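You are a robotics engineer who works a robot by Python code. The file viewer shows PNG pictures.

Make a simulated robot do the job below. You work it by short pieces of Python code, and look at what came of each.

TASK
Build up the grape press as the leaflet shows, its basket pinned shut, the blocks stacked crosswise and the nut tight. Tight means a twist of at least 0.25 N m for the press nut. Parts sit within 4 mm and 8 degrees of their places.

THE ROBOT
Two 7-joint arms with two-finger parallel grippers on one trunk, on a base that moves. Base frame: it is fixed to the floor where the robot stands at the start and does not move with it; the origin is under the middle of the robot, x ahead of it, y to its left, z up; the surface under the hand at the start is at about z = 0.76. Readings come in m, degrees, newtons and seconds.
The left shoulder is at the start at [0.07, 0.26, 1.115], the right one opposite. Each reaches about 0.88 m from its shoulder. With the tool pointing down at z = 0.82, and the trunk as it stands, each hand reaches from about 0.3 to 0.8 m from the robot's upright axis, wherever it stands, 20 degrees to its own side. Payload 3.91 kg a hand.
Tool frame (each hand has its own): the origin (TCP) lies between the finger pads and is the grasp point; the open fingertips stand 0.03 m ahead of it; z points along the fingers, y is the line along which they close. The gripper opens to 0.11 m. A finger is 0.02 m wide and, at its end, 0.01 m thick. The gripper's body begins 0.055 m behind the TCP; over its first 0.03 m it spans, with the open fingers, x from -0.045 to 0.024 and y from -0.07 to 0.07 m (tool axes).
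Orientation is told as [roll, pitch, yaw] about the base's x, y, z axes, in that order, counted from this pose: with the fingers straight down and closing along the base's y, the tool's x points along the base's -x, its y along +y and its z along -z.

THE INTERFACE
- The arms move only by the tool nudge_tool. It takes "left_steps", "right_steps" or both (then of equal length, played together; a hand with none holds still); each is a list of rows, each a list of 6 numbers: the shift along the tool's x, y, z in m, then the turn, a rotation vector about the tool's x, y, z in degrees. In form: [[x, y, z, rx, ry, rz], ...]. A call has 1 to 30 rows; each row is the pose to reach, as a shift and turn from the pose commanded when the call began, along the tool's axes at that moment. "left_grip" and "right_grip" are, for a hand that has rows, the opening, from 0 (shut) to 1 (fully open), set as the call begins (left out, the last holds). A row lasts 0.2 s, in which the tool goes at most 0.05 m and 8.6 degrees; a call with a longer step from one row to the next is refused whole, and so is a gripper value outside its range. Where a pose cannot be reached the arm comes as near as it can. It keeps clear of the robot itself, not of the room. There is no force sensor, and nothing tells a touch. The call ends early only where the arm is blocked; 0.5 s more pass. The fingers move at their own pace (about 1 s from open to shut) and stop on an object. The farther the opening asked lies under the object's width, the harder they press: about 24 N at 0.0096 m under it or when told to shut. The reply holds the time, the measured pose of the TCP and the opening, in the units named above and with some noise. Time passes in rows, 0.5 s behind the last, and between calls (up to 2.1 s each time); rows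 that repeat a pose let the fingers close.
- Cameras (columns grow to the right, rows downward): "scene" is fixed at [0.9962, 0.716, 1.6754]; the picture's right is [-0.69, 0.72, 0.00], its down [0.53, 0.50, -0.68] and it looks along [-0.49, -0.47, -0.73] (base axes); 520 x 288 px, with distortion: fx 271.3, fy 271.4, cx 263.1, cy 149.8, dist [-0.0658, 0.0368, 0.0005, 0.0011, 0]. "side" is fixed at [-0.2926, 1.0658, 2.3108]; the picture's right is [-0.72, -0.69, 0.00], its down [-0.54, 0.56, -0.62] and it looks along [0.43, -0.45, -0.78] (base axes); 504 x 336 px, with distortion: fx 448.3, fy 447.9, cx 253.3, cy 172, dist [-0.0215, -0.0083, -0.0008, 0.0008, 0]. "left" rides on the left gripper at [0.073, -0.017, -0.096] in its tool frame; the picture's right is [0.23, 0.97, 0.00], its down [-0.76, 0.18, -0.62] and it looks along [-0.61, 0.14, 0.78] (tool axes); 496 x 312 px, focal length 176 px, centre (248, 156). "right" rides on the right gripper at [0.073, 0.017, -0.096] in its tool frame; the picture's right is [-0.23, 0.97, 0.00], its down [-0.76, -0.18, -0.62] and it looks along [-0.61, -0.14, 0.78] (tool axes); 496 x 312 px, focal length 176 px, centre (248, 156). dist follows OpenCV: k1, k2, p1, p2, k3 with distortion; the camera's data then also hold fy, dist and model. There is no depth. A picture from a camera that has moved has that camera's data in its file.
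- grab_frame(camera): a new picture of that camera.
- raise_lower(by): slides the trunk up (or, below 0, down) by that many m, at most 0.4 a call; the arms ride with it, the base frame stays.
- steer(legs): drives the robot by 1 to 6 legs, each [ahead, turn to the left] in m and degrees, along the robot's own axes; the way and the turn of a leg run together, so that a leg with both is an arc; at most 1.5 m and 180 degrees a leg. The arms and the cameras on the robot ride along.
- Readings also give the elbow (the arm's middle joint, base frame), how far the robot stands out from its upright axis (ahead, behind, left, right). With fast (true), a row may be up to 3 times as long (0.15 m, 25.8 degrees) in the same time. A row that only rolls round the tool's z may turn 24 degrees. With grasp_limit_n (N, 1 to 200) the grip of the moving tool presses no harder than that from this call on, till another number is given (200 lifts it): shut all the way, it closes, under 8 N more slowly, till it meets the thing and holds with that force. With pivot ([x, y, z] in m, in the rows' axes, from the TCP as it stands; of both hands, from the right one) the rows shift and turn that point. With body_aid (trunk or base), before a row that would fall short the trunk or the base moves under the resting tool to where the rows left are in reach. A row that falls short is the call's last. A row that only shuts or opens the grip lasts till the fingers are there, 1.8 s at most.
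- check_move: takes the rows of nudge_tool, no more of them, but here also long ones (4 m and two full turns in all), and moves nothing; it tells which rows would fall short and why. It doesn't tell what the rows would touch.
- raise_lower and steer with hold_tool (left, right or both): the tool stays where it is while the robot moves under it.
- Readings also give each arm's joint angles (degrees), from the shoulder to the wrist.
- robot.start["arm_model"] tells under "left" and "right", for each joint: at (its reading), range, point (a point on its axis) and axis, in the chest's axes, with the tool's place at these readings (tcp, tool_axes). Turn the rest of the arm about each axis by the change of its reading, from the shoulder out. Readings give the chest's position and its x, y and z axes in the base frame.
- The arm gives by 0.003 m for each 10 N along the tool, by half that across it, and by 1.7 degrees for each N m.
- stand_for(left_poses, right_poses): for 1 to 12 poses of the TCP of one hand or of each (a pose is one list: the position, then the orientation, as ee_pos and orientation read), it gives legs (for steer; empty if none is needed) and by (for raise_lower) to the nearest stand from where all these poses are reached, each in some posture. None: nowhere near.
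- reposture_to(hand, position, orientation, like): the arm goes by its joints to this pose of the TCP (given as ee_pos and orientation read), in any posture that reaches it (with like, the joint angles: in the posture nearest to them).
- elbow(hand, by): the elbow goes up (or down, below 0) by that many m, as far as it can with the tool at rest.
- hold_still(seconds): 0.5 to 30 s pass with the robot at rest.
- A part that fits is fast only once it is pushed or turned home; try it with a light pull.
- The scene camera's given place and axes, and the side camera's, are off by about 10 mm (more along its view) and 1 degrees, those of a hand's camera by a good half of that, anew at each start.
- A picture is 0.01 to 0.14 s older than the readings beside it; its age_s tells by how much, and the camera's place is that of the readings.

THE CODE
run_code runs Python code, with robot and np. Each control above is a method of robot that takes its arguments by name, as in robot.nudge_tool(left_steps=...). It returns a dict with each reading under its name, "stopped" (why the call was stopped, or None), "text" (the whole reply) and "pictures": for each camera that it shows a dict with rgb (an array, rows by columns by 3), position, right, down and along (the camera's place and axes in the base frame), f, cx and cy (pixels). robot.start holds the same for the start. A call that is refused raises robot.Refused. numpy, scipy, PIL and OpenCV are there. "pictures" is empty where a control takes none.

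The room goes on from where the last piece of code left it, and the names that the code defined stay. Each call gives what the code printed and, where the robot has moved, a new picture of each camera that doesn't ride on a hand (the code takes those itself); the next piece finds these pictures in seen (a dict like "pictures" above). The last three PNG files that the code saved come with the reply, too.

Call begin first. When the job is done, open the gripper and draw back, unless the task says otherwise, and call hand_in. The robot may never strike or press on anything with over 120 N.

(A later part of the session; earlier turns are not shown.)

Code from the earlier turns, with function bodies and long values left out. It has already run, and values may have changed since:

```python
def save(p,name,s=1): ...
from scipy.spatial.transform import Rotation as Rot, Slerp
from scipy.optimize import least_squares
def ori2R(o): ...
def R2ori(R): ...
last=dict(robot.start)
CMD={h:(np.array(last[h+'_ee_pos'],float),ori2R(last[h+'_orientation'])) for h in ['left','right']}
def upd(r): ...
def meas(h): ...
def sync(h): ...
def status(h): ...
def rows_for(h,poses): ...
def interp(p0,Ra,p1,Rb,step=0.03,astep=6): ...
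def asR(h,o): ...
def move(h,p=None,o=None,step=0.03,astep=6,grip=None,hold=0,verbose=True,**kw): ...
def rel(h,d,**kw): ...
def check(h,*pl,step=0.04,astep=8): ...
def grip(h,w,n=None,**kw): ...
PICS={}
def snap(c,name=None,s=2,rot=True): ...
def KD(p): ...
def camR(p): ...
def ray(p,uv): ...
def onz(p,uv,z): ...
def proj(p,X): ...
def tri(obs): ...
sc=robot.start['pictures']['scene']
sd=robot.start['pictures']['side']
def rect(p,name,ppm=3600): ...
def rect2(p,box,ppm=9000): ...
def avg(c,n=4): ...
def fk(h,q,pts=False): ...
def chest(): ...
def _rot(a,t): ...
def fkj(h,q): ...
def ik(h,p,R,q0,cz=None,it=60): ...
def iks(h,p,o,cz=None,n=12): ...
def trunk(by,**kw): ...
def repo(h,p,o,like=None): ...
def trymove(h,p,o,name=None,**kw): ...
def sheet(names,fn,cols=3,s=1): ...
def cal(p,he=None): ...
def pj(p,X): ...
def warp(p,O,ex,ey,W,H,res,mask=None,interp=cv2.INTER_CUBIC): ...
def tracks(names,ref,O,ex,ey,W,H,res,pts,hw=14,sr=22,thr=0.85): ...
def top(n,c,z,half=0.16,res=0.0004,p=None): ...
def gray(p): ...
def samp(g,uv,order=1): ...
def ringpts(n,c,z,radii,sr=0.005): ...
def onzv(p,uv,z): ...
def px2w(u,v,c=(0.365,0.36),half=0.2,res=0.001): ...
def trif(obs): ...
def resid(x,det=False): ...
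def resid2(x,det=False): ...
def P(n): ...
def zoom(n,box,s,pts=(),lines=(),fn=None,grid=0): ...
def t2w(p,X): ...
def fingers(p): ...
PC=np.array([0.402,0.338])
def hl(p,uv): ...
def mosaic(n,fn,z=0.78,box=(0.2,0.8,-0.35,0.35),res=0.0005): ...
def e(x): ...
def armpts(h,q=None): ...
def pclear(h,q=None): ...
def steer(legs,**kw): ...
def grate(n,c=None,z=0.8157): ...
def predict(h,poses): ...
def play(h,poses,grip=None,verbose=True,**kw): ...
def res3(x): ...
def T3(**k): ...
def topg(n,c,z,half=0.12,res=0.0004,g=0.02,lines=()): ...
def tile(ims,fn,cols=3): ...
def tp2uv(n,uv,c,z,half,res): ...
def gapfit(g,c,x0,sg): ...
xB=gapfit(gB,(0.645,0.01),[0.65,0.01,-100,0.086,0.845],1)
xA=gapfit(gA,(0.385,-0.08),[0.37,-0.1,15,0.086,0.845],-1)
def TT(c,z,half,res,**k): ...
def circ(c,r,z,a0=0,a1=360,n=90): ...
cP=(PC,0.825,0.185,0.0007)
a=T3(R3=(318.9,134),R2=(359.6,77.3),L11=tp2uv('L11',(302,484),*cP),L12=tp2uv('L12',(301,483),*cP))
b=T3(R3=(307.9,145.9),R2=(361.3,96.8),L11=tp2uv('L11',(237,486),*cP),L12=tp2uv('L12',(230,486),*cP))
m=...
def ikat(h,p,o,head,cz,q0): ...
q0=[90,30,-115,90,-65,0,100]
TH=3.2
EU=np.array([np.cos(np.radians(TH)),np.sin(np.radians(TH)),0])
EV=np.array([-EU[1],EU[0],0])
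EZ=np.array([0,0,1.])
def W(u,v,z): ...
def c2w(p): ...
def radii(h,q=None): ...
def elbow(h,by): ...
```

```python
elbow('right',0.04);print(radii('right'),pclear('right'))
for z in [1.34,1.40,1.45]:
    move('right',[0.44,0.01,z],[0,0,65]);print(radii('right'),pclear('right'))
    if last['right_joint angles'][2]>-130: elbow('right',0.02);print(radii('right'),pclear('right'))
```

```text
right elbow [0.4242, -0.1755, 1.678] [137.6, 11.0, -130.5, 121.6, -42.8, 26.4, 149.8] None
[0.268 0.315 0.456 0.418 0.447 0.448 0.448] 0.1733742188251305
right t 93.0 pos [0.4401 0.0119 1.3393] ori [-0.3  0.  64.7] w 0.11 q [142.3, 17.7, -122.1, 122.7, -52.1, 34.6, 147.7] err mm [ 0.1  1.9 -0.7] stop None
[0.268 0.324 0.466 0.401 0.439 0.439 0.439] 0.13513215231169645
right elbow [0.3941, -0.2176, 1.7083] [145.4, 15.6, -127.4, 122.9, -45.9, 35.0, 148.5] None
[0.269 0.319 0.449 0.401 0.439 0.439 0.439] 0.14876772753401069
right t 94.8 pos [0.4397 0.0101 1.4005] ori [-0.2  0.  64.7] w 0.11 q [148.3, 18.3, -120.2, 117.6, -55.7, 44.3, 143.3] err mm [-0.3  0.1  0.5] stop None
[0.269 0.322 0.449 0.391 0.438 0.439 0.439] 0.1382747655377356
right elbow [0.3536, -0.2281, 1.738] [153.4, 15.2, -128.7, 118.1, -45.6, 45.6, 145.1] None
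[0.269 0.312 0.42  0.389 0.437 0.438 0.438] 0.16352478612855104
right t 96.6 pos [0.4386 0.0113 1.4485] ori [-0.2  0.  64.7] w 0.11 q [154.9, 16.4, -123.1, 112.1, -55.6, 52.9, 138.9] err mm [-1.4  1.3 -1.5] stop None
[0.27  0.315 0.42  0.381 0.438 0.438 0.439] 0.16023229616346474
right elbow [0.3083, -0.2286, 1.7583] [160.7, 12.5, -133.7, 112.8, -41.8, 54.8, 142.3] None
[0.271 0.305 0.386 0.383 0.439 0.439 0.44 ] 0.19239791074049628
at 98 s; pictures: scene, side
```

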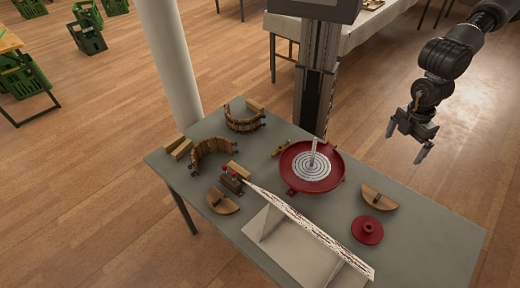

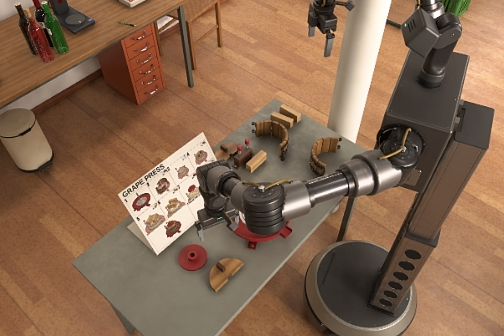

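```python
move('right',[0.40,0.0,1.46],[0,0,65]);print(radii('right'),pclear('right'))
def turn_to(head,**kw):
    assert radii('right').max()<0.46,radii('right')
    d=head-last['robot x, y, heading'][2]
    steer([[0,float(d)]],**kw);print('pillar',round(pclear('right'),3),round(pclear('left'),3))
move('left',[0.30,0.45,1.12],[0,0,-20])
turn_to(-25)
status('left')
```

```text
right t 99.1 pos [0.3985 0.0007 1.4601] ori [-0.2  0.1 64.7] w 0.11 q [161.3, 17.1, -123.8, 118.4, -48.2, 55.2, 146.8] err mm [-1.5  0.7  0.1] stop None
[0.271 0.313 0.404 0.345 0.398 0.398 0.399] 0.174204714466916
left t 100.8 pos [0.2991 0.4491 1.1192] ori [  0.2  -0.4 -20. ] w 0.1102 q [101.7, 48.2, -114.3, 122.4, -72.5, -2.0, 122.2] err mm [-0.9 -0.9 -0.8] stop None
base [-0.0014, -0.0023, -24.7] [0.0015, 0.001, 1.4149] None
pillar 0.184 0.44
left t 103.4 pos [0.5284 0.1101 1.119 ] ori [ -0.1  -0.4 -64.7] w 0.1102 q [101.6, 48.3, -114.2, 122.1, -72.5, -1.8, 121.8] err mm [0. 0. 0.] stop None
at 103 s; pictures: scene, side
```

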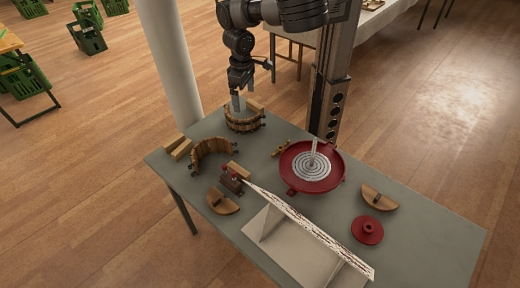

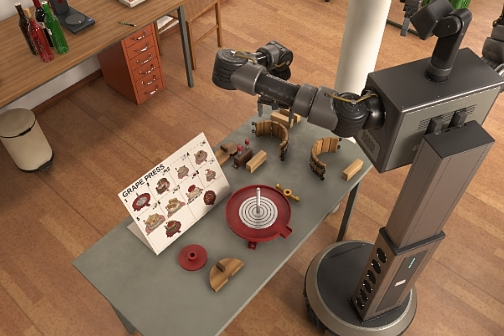

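```python
trunk(-0.09)
views=[([0.41,-0.03,0.98],[0,0,-72]),([0.36,-0.10,0.97],[0,0,-110]),([0.50,-0.08,0.97],[0,0,-160]),([0.56,-0.05,0.97],[0,0,-90]),([0.64,-0.03,0.95],[0,0,-60]),([0.62,0.02,0.95],[0,0,-10]),([0.66,0.14,0.98],[0,0,-10]),([0.68,0.12,0.98],[0,0,-90])]
for i,(p,o) in enumerate(views): trymove('left',p,o,'N%d'%(i+1))
sheet(['N%d'%i for i in range(1,9)],'a.png',3)
```

```text
chest [-0.0005, 0.0004, 1.3251] None
left t 107.2 pos [ 0.4135 -0.0287  0.9775] ori [  0.4  -0.1 -72.2] w 0.1102 q [91.8, 19.2, -111.7, 125.6, -71.9, -11.0, 146.8] err mm [ 3.5  1.3 -2.5] stop None
left t 109.0 pos [ 0.3609 -0.1004  0.9679] ori [   0.1    0.3 -110.2] w 0.1102 q [90.8, 4.6, -111.1, 119.5, -71.4, -9.5, 117.6] err mm [ 0.9 -0.4 -2.1] stop None
left t 111.8 pos [ 0.502  -0.0802  0.9676] ori [   0.    -0.1 -160. ] w 0.1102 q [95.4, 16.3, -117.8, 102.5, -63.2, -0.3, 39.5] err mm [ 2.  -0.2 -2.4] stop None
left t 114.7 pos [ 0.5618 -0.0505  0.9682] ori [  0.1  -0.1 -89.9] w 0.1102 q [91.8, 23.0, -111.7, 94.2, -68.9, 0.1, 95.6] err mm [ 1.8 -0.5 -1.8] stop None
left t 116.3 pos [ 0.6403 -0.0313  0.9488] ori [  0.1   0.  -59.9] w 0.1102 q [87.8, 23.5, -109.9, 74.3, -69.5, 3.4, 106.4] err mm [ 0.3 -1.3 -1.2] stop None
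left t 118.8 pos [0.6208 0.0196 0.9487] ori [  0.1  -0.1 -10.1] w 0.1102 q [84.1, 33.0, -101.3, 85.4, -75.1, -3.9, 157.0] err mm [ 0.8 -0.4 -1.3] stop None
left t 120.3 pos [0.6599 0.1395 0.9789] ori [  0.   -0.1 -10.2] w 0.1102 q [89.9, 47.3, -106.8, 86.7, -73.1, 0.8, 144.0] err mm [-0.1 -0.5 -1.1] stop None
left t 123.4 pos [0.6811 0.1179 0.9795] ori [  0.    0.1 -90.2] w 0.1102 q [96.2, 41.1, -118.9, 81.6, -66.1, 8.1, 65.4] err mm [ 1.1 -2.1 -0.5] stop None
at 123 s; pictures: scene, side, a.png
```

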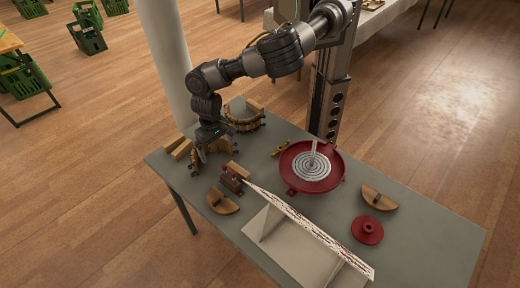

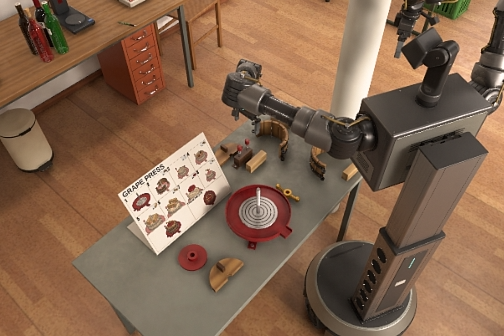

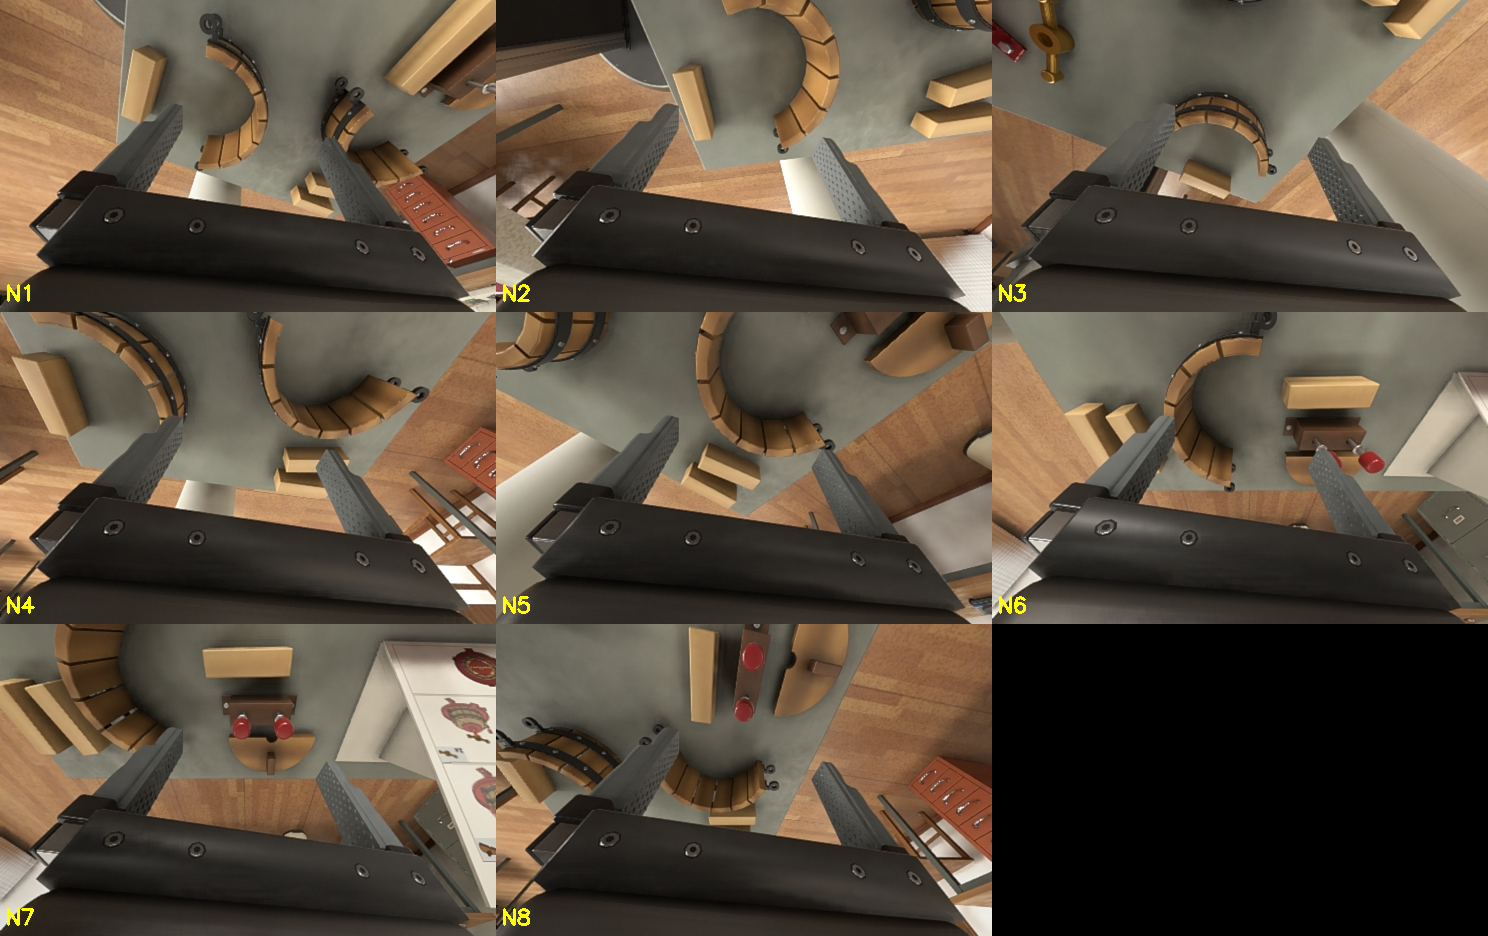

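```python
ZT=0.759
def bmodel(x,z0=ZT,Ri=0.079,Ro=0.093,H=0.09,re=0.107):
    cx,cy,a=x[:3];c=(cx,cy);L=[np.r_[circ(c,Ri,z0+H,a-90,a+90),circ(c,Ro,z0+H,a+90,a-90),circ(c,Ri,z0+H,a-90,a-90,1)]]
    for i in range(6):
        b=a+(i-2.5)*180/7;L.append(np.r_[circ(c,Ri,z0+H,b,b,1),circ(c,Ro,z0+H,b,b,1)])
    for s,zz in[(1,0.078),(-1,0.069)]:
        e=circ(c,re,0,a+90*s,0,1)[0];L+=[circ(e,0.0095,z0+zz,n=20),circ(e,0.004,z0+zz,n=16)]
    return L
tile([topg(n,(0.385,-0.09),0.849,0.125,0.00048,lines=bmodel(xA)) for n in ['N1','N2','N3']]+[topg(n,(0.645,0.0),0.849,0.125,0.00048,lines=bmodel(xB)) for n in ['N4','N5','N6']],'a.png')
for i in range(4): print(snap('left')['position'])
for i in range(5):
    r=robot.hold_still(seconds=0.5);upd(r);print(last['left_ee_pos'],last['left_orientation'],snap('left')['position'],last['chest position'])
```

```text
[0.6646 0.1921 1.075 ]
[0.6646 0.1921 1.075 ]
[0.6646 0.1921 1.075 ]
[0.6646 0.1921 1.075 ]
[0.681, 0.1183, 0.9796] [0.1, 0.1, -90.1] [0.6643 0.1935 1.075 ] [0.0002, -0.0001, 1.317]
[0.6809, 0.1184, 0.9795] [0.1, 0.1, -90.0] [0.6642 0.1936 1.0749] [0.0002, -0.0001, 1.317]
[0.6809, 0.1183, 0.9795] [0.1, 0.1, -90.0] [0.6642 0.1935 1.0749] [0.0002, -0.0001, 1.317]
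[0.6809, 0.1183, 0.9795] [0.1, 0.1, -90.0] [0.6642 0.1935 1.0749] [0.0002, -0.0001, 1.317]
[0.6809, 0.1183, 0.9795] [0.1, 0.1, -90.0] [0.6642 0.1935 1.0749] [0.0002, -0.0001, 1.317]
at 126 s; pictures: scene, side, a.png
```

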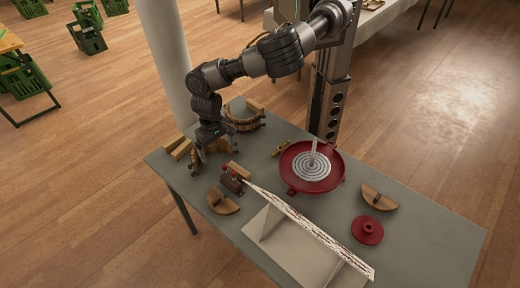

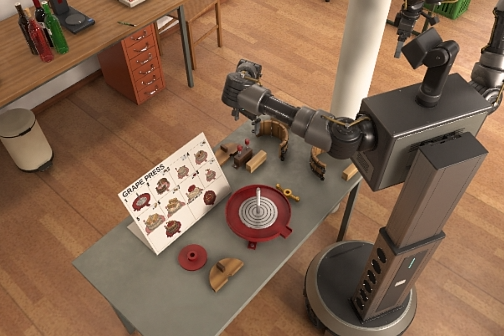

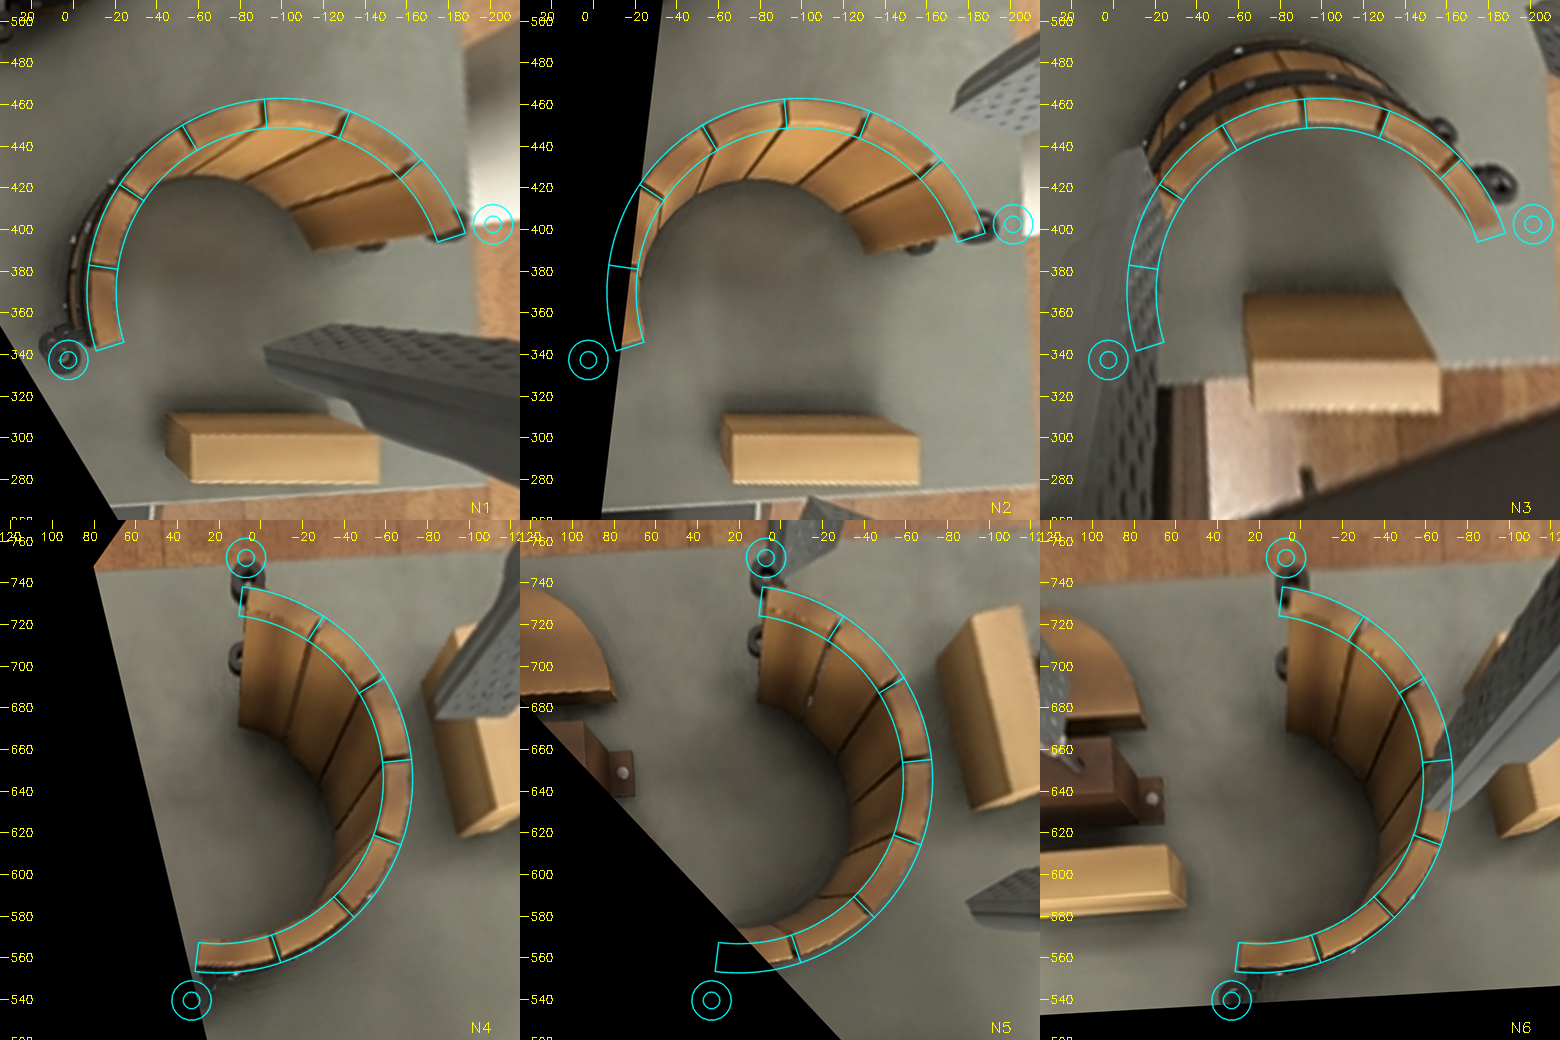

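```python
def still(s=0.5):
    r=robot.hold_still(seconds=s);upd(r)
def look(h,name,st=True):
    if st: still()
    p=avg(h,3);PICS[name]=p;return p
def goto(h,p,o=None,tol=0.0004,n=2,**kw):
    R=asR(h,o);p=np.array(p,float);kw.setdefault('verbose',False)
    move(h,p,R,hold=1,**kw);kw.pop('grip',None)
    for i in range(n):
        still();m,Rm=meas(h)
        if np.linalg.norm(m-p)<tol and np.degrees(Rot.from_matrix(Rm.T@R).magnitude())<0.2: break
        if np.linalg.norm(m-p)>0.008: print('BIG ERR');break
        sync(h);move(h,p,R,hold=1,**kw)
    status(h)
def dirv(a): return np.array([np.cos(np.radians(a)),np.sin(np.radians(a)),0])
gA_=np.r_[xA[:2],0]+0.0858*dirv(xA[2]);yA=xA[2]-90;print(gA_,yA)
move('left',[0.55,0.0,1.0],[0,0,yA],grip=0.05/0.11)
goto('left',gA_+[0,0,0.90],[0,0,yA])
look('left','G1')
zoom('G1',(130,0,380,210),5,lines=bmodel(xA)+fingers(PICS['G1']),fn='a.png');
```

```text
[ 0.4518 -0.0734  0.    ] -72.29442892028275
left t 127.8 pos [0.5516 0.0001 1.    ] ori [  0.2  -0.2 -72.3] w 0.0505 q [95.0, 31.1, -110.4, 105.2, -71.8, -0.8, 115.5] err mm [1.6 0.1 0. ] stop None
left t 132.7 pos [ 0.4533 -0.074   0.8994] ori [ -0.2  -0.3 -71.9] w 0.0505 q [82.2, 16.3, -111.9, 104.3, -67.9, -13.2, 129.5] err mm [ 1.5 -0.6 -0.6] stop None
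at 133 s; pictures: scene, side, a.png
```

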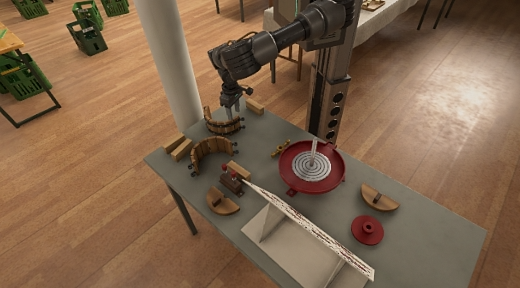

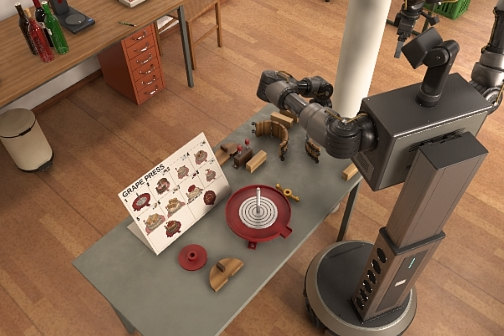

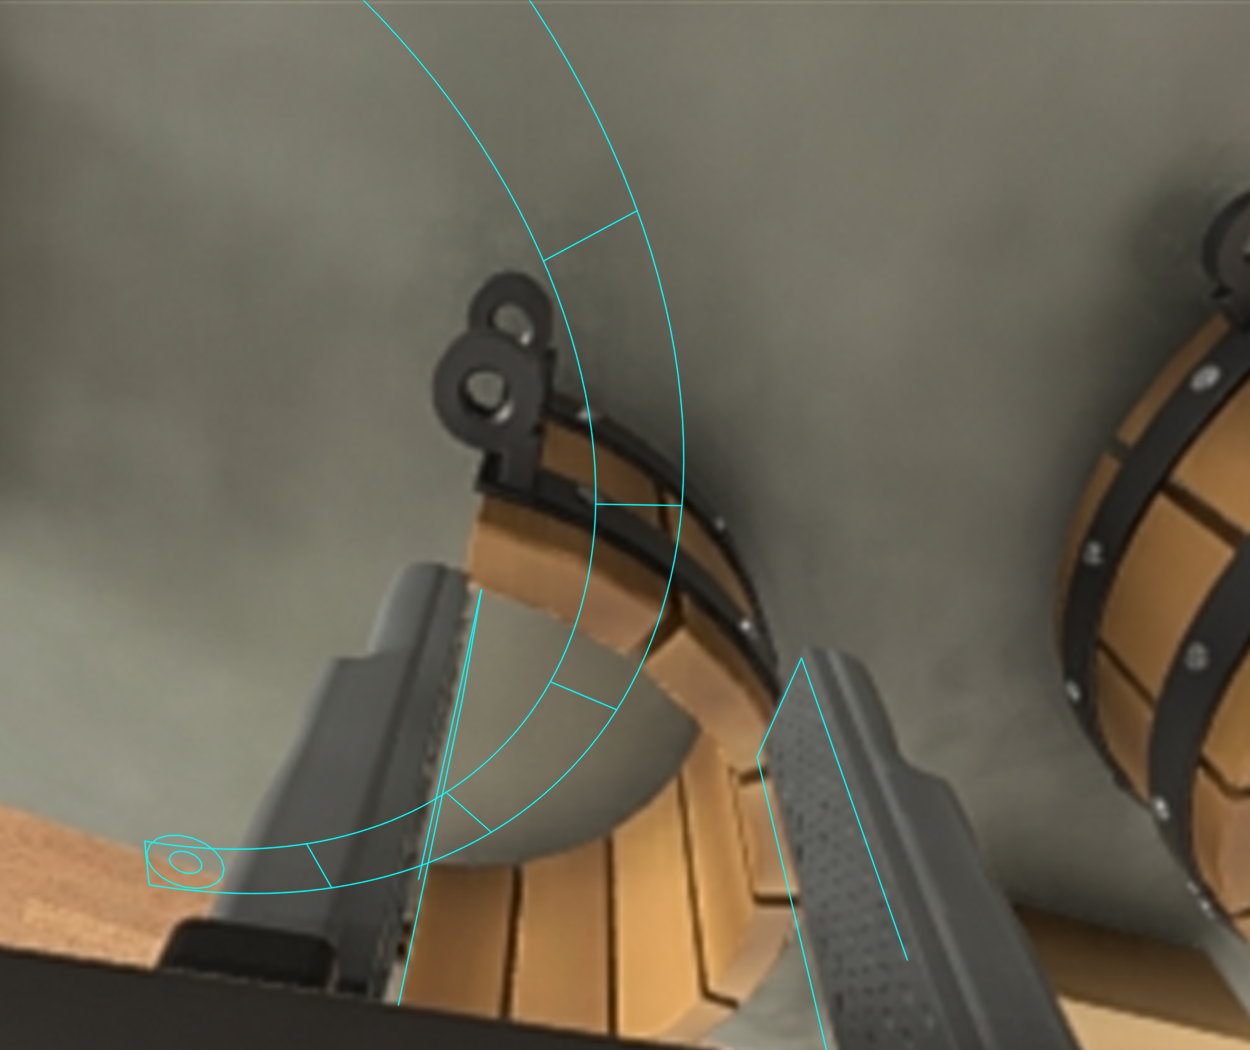

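```python
s1=snap('scene');s2=snap('side')
tile([zoom(sc,(170,70,300,170),6),zoom(s1,(170,70,300,170),6),zoom(sd,(250,100,380,200),6),zoom(s2,(250,100,380,200),6)],'a.png',2)
save(PICS['G1'],'b.png',3)
print(onz(P('G1'),(227,78),0.837),onz(P('G1'),(232,64),0.782),P('G1')['position'],last['chest position'],last['robot x, y, heading'])
```

```text
[ 0.4153 -0.0567  0.837 ] [ 0.4156 -0.0577  0.782 ] [ 0.4092 -0.0116  0.9883] [-0.001, -0.0015, 1.3187] [-0.0014, -0.0023, -24.6]
at 133 s; pictures: a.png, b.png
```

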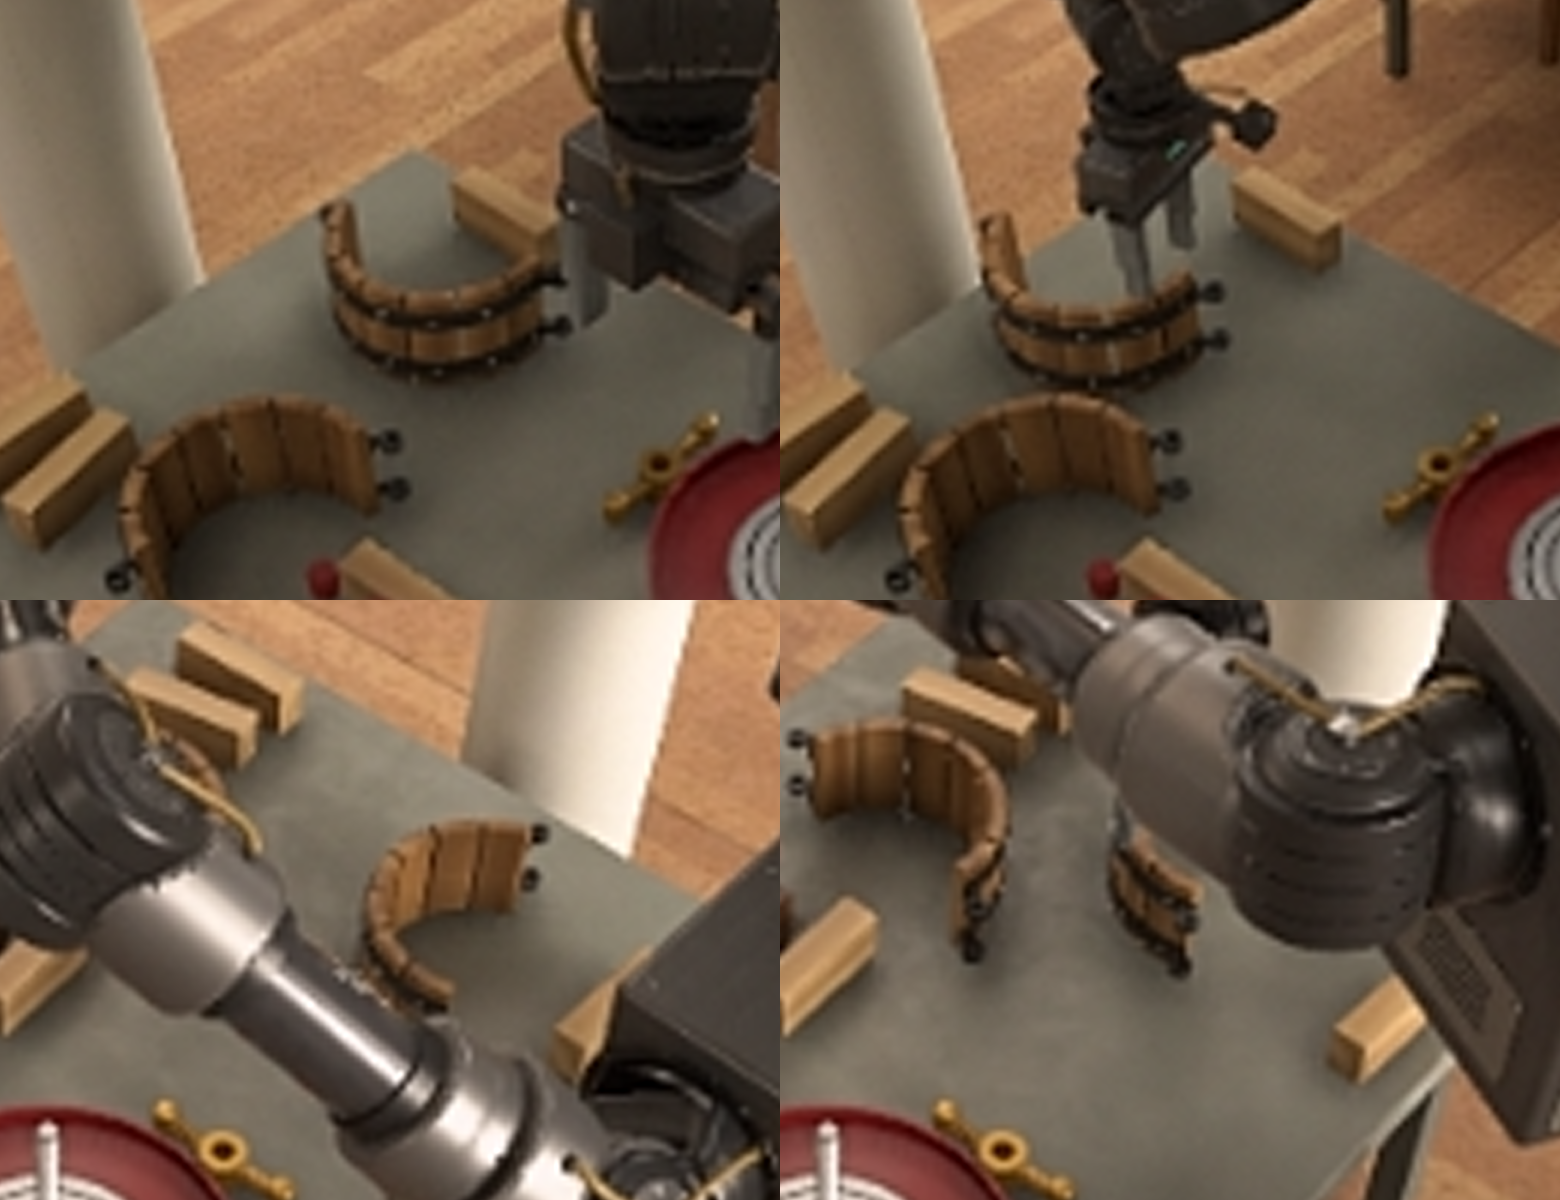

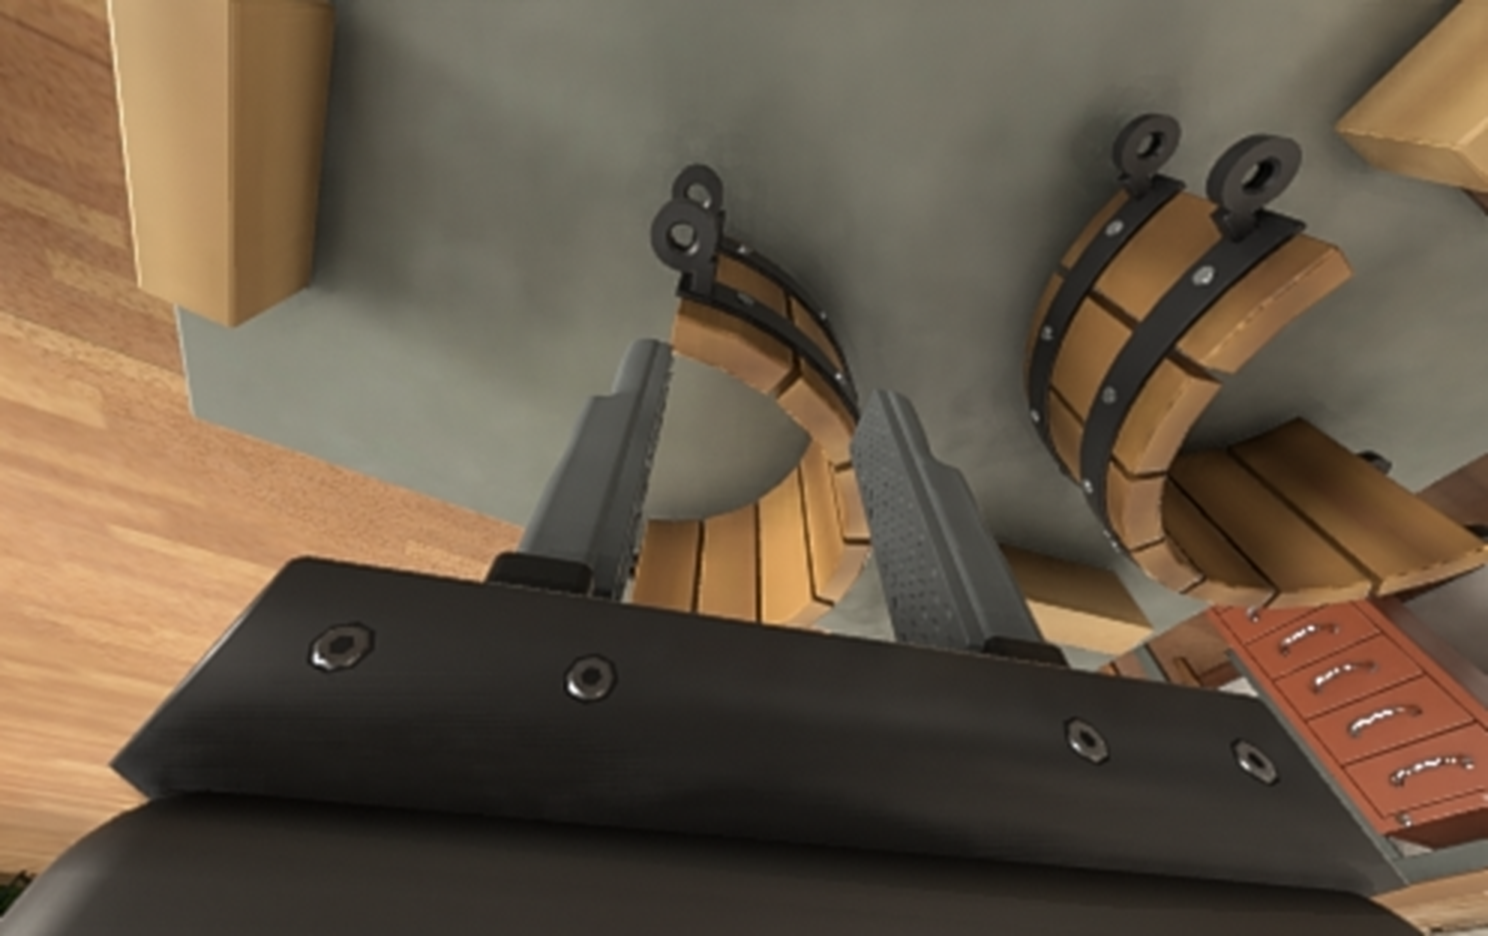

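```python
move('left',[0.453,-0.074,0.96]);
move('left',[0.49,-0.10,0.96],[0,0,-72]);look('left','G2')
move('left',[0.50,-0.15,0.95],[0,0,-85]);look('left','G3')
xA2=xA.copy();xA2[:2]+=[0.0774,-0.0611]
tile([topg(n,xA2[:2],0.849,0.125,0.00048,lines=bmodel(xA2)) for n in ['G1','G2','G3']],'a.png');print(xA2,pclear('left'))
```

```text
left t 134.3 pos [ 0.4535 -0.0733  0.9586] ori [ -0.1  -0.3 -72. ] w 0.0505 q [89.4, 17.0, -110.6, 110.3, -70.3, -7.7, 134.8] err mm [ 0.5  0.7 -1.4] stop None
left t 135.3 pos [ 0.49   -0.099   0.9604] ori [ -0.2  -0.3 -71.9] w 0.0505 q [89.6, 15.0, -110.0, 99.6, -69.9, -3.7, 126.6] err mm [0.  1.  0.4] stop None
left t 136.8 pos [ 0.5002 -0.1498  0.9498] ori [ -0.3  -0.1 -84.7] w 0.0505 q [89.2, 7.3, -112.0, 87.0, -67.6, 0.6, 109.9] err mm [ 0.2  0.2 -0.2] stop None
[ 0.4474 -0.1606 17.7056  0.0872  0.849 ] 0.18065049737117378
at 137 s; pictures: scene, side, a.png
```

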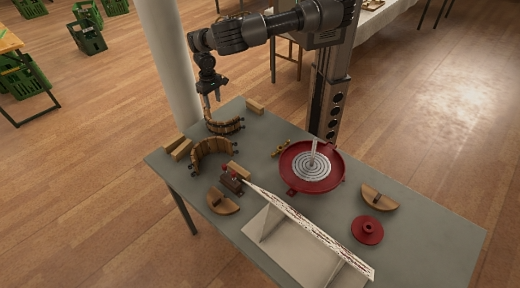

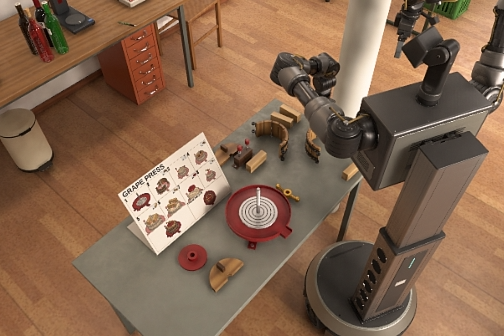

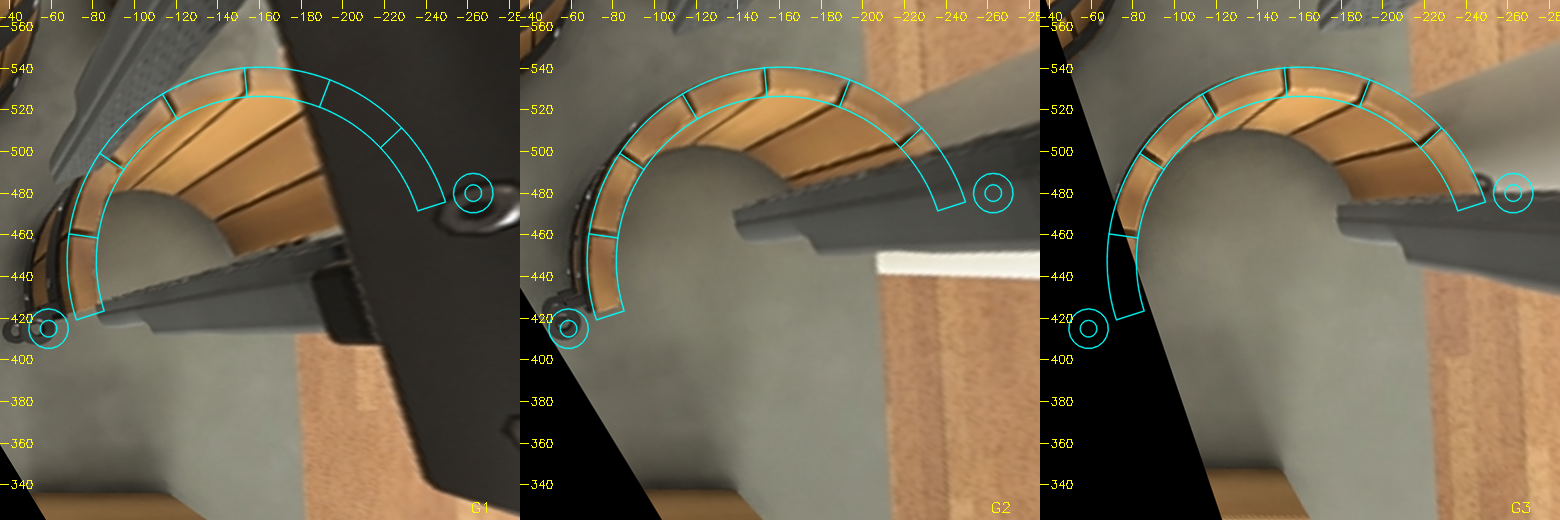

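```python
xA2[1]+=0.0008
gA_=np.r_[xA2[:2],0]+0.0858*dirv(xA2[2])
move('left',gA_+[0,0,0.94],[0,0,yA])
goto('left',gA_+[0,0,0.895],[0,0,yA])
look('left','G1')
zoom('G1',(130,0,380,210),5,lines=bmodel(xA2)+fingers(PICS['G1']),fn='a.png');
```

```text
left t 138.3 pos [ 0.5294 -0.134   0.9391] ori [ -0.3  -0.1 -71.9] w 0.0505 q [87.8, 9.9, -112.5, 83.4, -66.7, 0.6, 116.5] err mm [ 0.2 -0.3 -0.9] stop None
left t 141.4 pos [ 0.5292 -0.1339  0.8946] ori [  0.2   0.  -72.1] w 0.0505 q [83.1, 8.2, -114.3, 78.0, -64.0, -1.8, 113.4] err mm [ 0.  -0.2 -0.4] stop None
at 142 s; pictures: scene, side, a.png
```

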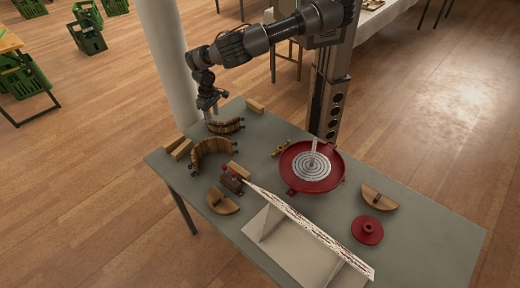

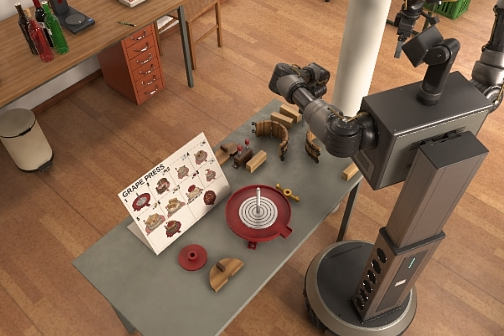

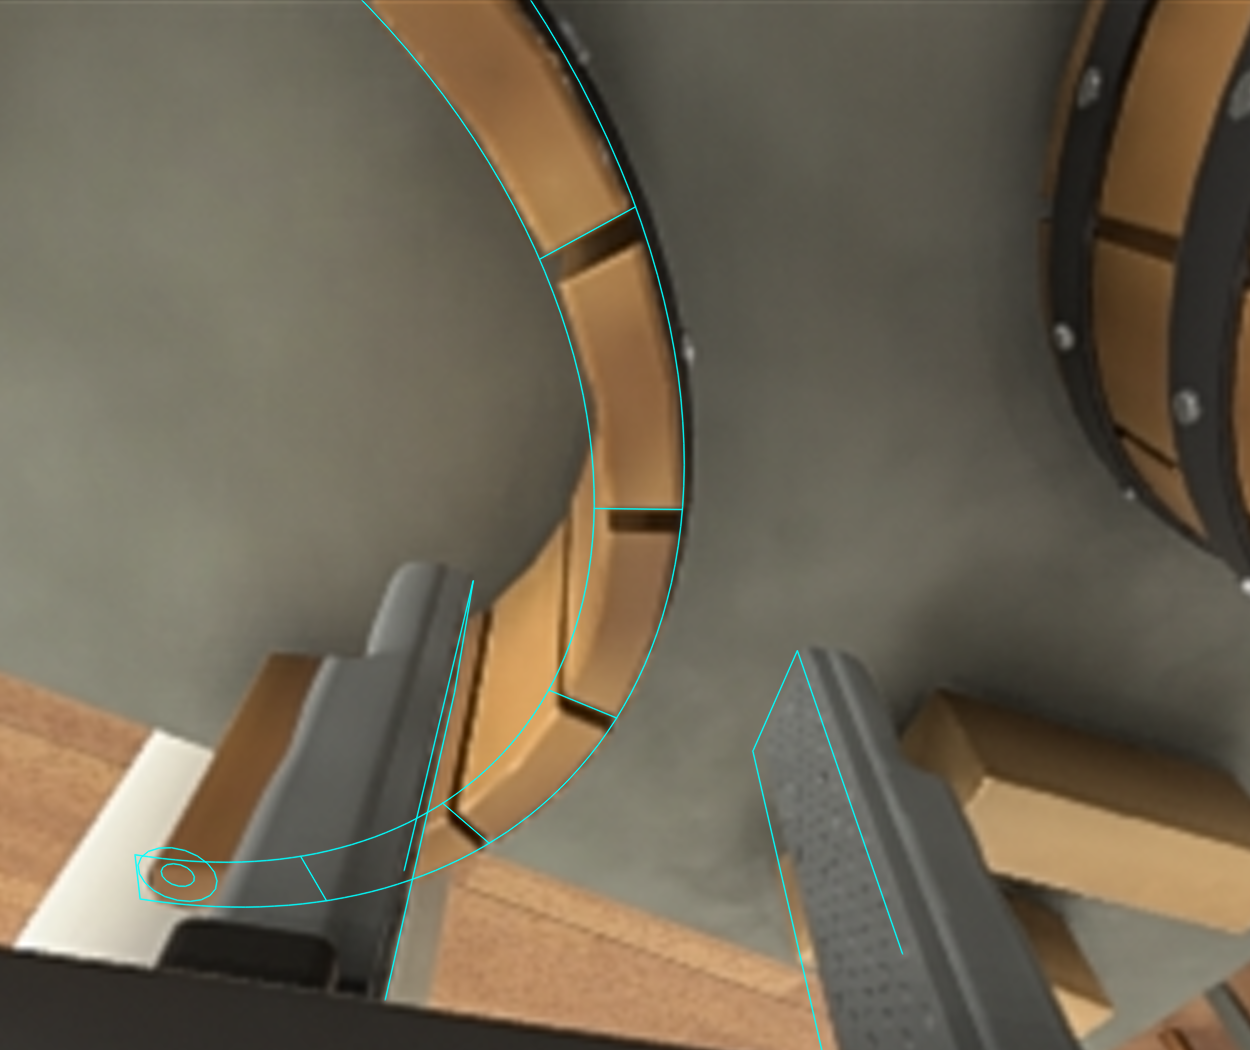

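```python
def fitgaps(ob,x0,z=None,R=0.086):
    def r(x):
        return np.ravel([pj(P(n),np.array([x[0]+R*np.cos(a),x[1]+R*np.sin(a),x[3] if z is None else z]))[0]-uv for n,i,uv in ob for a in [np.radians(x[2]+(i-2.5)*180/7)]])
    f=least_squares(r,np.r_[x0[:3],0.849]);print(f.x,f.fun.round(1));return f.x
Z=lambda u,v,box=(130,0),s=5:(u/s+box[0],v/s+box[1])
ob=[('G1',4,Z(592,248)),('G1',3,Z(645,520)),('G1',2,Z(588,713)),('G1',1,Z(468,828))]
fitgaps(ob,xA2);x=fitgaps(ob,xA2,0.849)
gA_=np.r_[x[:2],0]+0.086*dirv(x[2]);yA=x[2]-90;print(gA_,yA)
goto('left',gA_+[0,0,0.848],[0,0,yA],step=0.015)
grip('left',0.02);grip('left',0.0,n=30)
look('left','G2')
def bmodel(x,z0=ZT,Ri=0.080,Ro=0.092,H=0.09,re=0.107):
    cx,cy,a=x[:3];c=(cx,cy);L=[np.r_[circ(c,Ri,z0+H,a-90,a+90),circ(c,Ro,z0+H,a+90,a-90),circ(c,Ri,z0+H,a-90,a-90,1)]]
    for i in range(6):
        b=a+(i-2.5)*180/7;L.append(np.r_[circ(c,Ri,z0+H,b,b,1),circ(c,Ro,z0+H,b,b,1)])
    for s,zz in[(1,0.078),(-1,0.069)]:
        e=circ(c,re,0,a+90*s,0,1)[0];L+=[circ(e,0.0095,z0+zz,n=20),circ(e,0.004,z0+zz,n=16)]
    return L
zoom('G2',(100,0,380,210),5,lines=bmodel(x)+fingers(PICS['G2']),fn='a.png');xA3=x
```

```text
[ 0.4489 -0.1606 17.535   0.8493] [ 0.3 -0.  -0.4 -0.1 -0.3 -0.2  0.3  0.4]
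[ 0.449  -0.1607 17.5313  0.849 ] [ 0.3  0.1 -0.4 -0.1 -0.3 -0.3  0.4  0.2]
[ 0.531  -0.1348  0.    ] -72.4687291794595
left t 145.4 pos [ 0.5308 -0.1366  0.8482] ori [ -0.1   0.5 -72.6] w 0.0505 q [78.0, 5.9, -116.1, 70.1, -60.9, -2.2, 108.4] err mm [-0.2 -1.8  0.2] stop None
left t 146.3 pos [ 0.531  -0.1367  0.848 ] ori [ -0.2   0.6 -72.6] w 0.0197 q [78.0, 5.9, -116.2, 70.0, -60.9, -2.1, 108.4] err mm [ 0.  -1.9  0. ] stop None
left t 147.3 pos [ 0.5313 -0.1368  0.848 ] ori [ -0.1   0.6 -72.5] w 0.0121 q [78.0, 5.8, -116.2, 69.9, -60.9, -2.1, 108.4] err mm [ 0.3 -2.   0. ] stop None
at 148 s; pictures: scene, side, a.png
```

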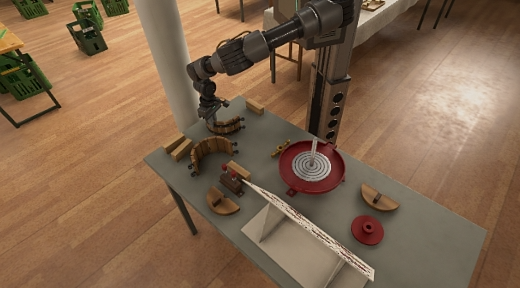

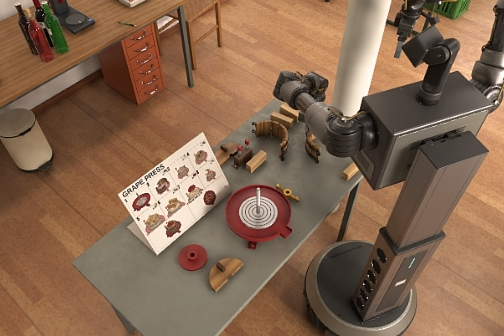

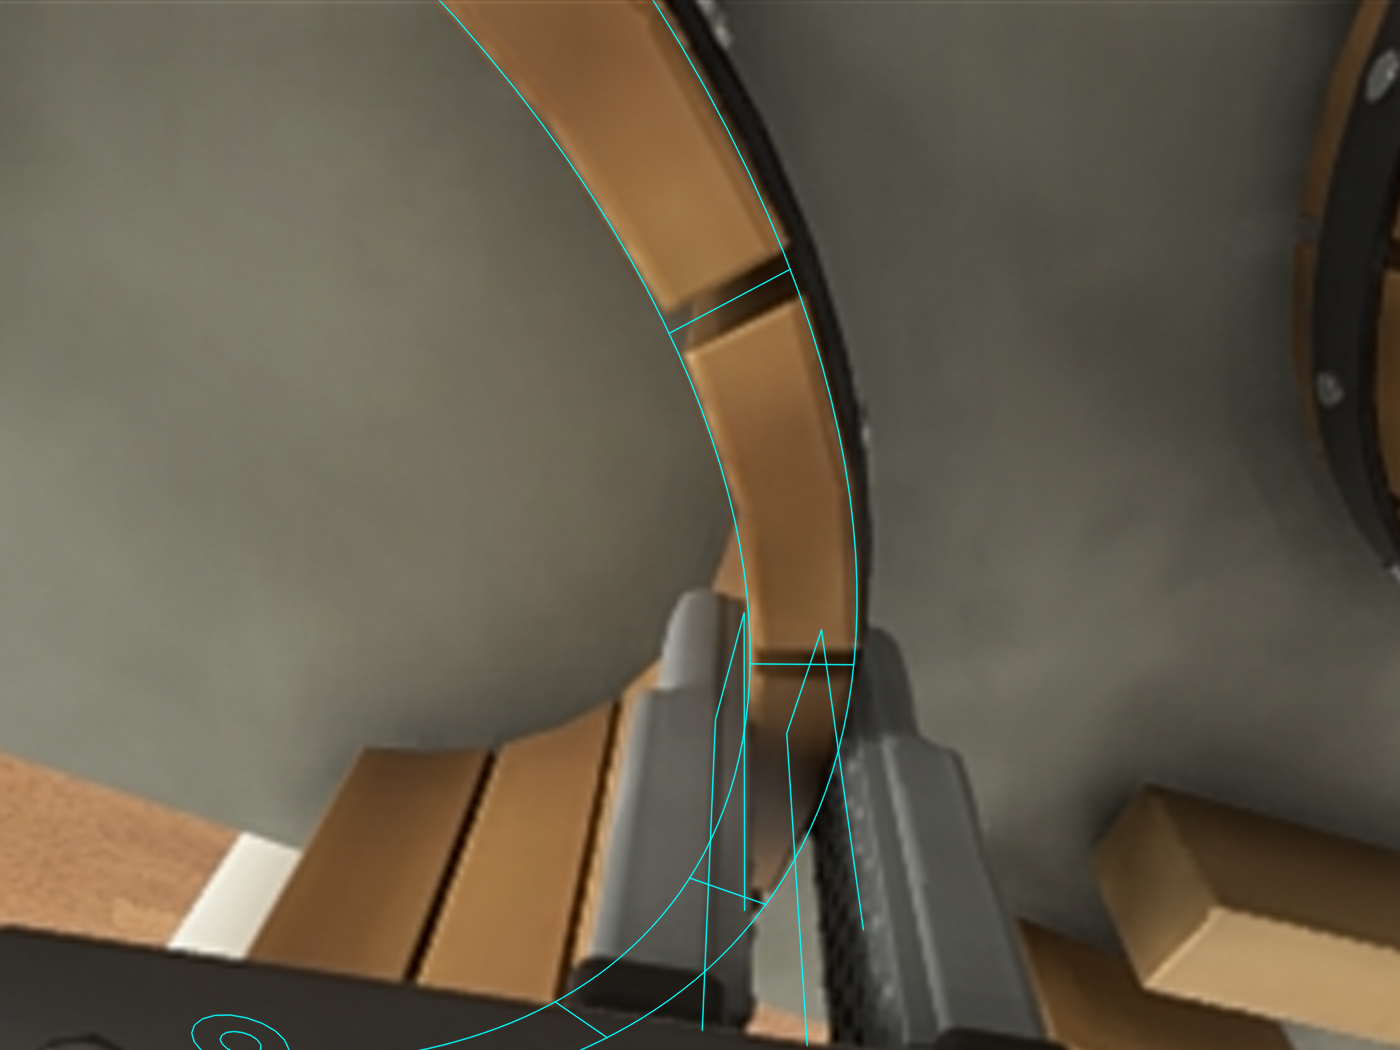

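```python
def inhand(pw,Rw,h='left'):
    m,R=meas(h);return R.T@(np.array(pw)-m),R.T@Rw
def Rz(a): return Rot.from_euler('z',a,degrees=True).as_matrix()
OBJ=inhand([xA3[0],xA3[1],ZT],Rz(xA3[2]));print(OBJ)
def objnow(p=None,h='left'):
    m,R=meas(h) if p is None else p['tool'];return m+R@OBJ[0],R@OBJ[1]
def toolfor(pw,Rw):
    R=Rw@OBJ[1].T;return np.array(pw)-R@OBJ[0],R
def place(lines,pose): return [pose[0]+np.array(L)@pose[1].T for L in lines]
BM=bmodel([0,0,0],0)
rel('left',[0,0,0.03],step=0.01);rel('left',[0,0,0.10],step=0.025)
look('left','G3')
zoom('G3',(100,0,380,210),5,lines=place(BM,objnow()),fn='a.png');
```

```text
(array([ 0.0011, -0.0856,  0.0892]), array([[ 0.0005,  0.9999,  0.0105],
       [ 1.    , -0.0005, -0.0017],
       [-0.0017,  0.0105, -0.9999]]))
left t 149.0 pos [ 0.5307 -0.1362  0.8772] ori [  0.    0.6 -72.6] w 0.0121 q [82.3, 6.9, -115.9, 75.4, -62.8, -0.8, 112.0] err mm [-0.3 -1.4 -0.8] stop None
left t 150.4 pos [ 0.5318 -0.1369  0.9791] ori [ -0.2   0.4 -72.6] w 0.0121 q [91.7, 10.1, -110.3, 85.2, -70.5, 3.5, 117.4] err mm [ 0.8 -2.1  1.1] stop None
at 151 s; pictures: scene, side, a.png
```

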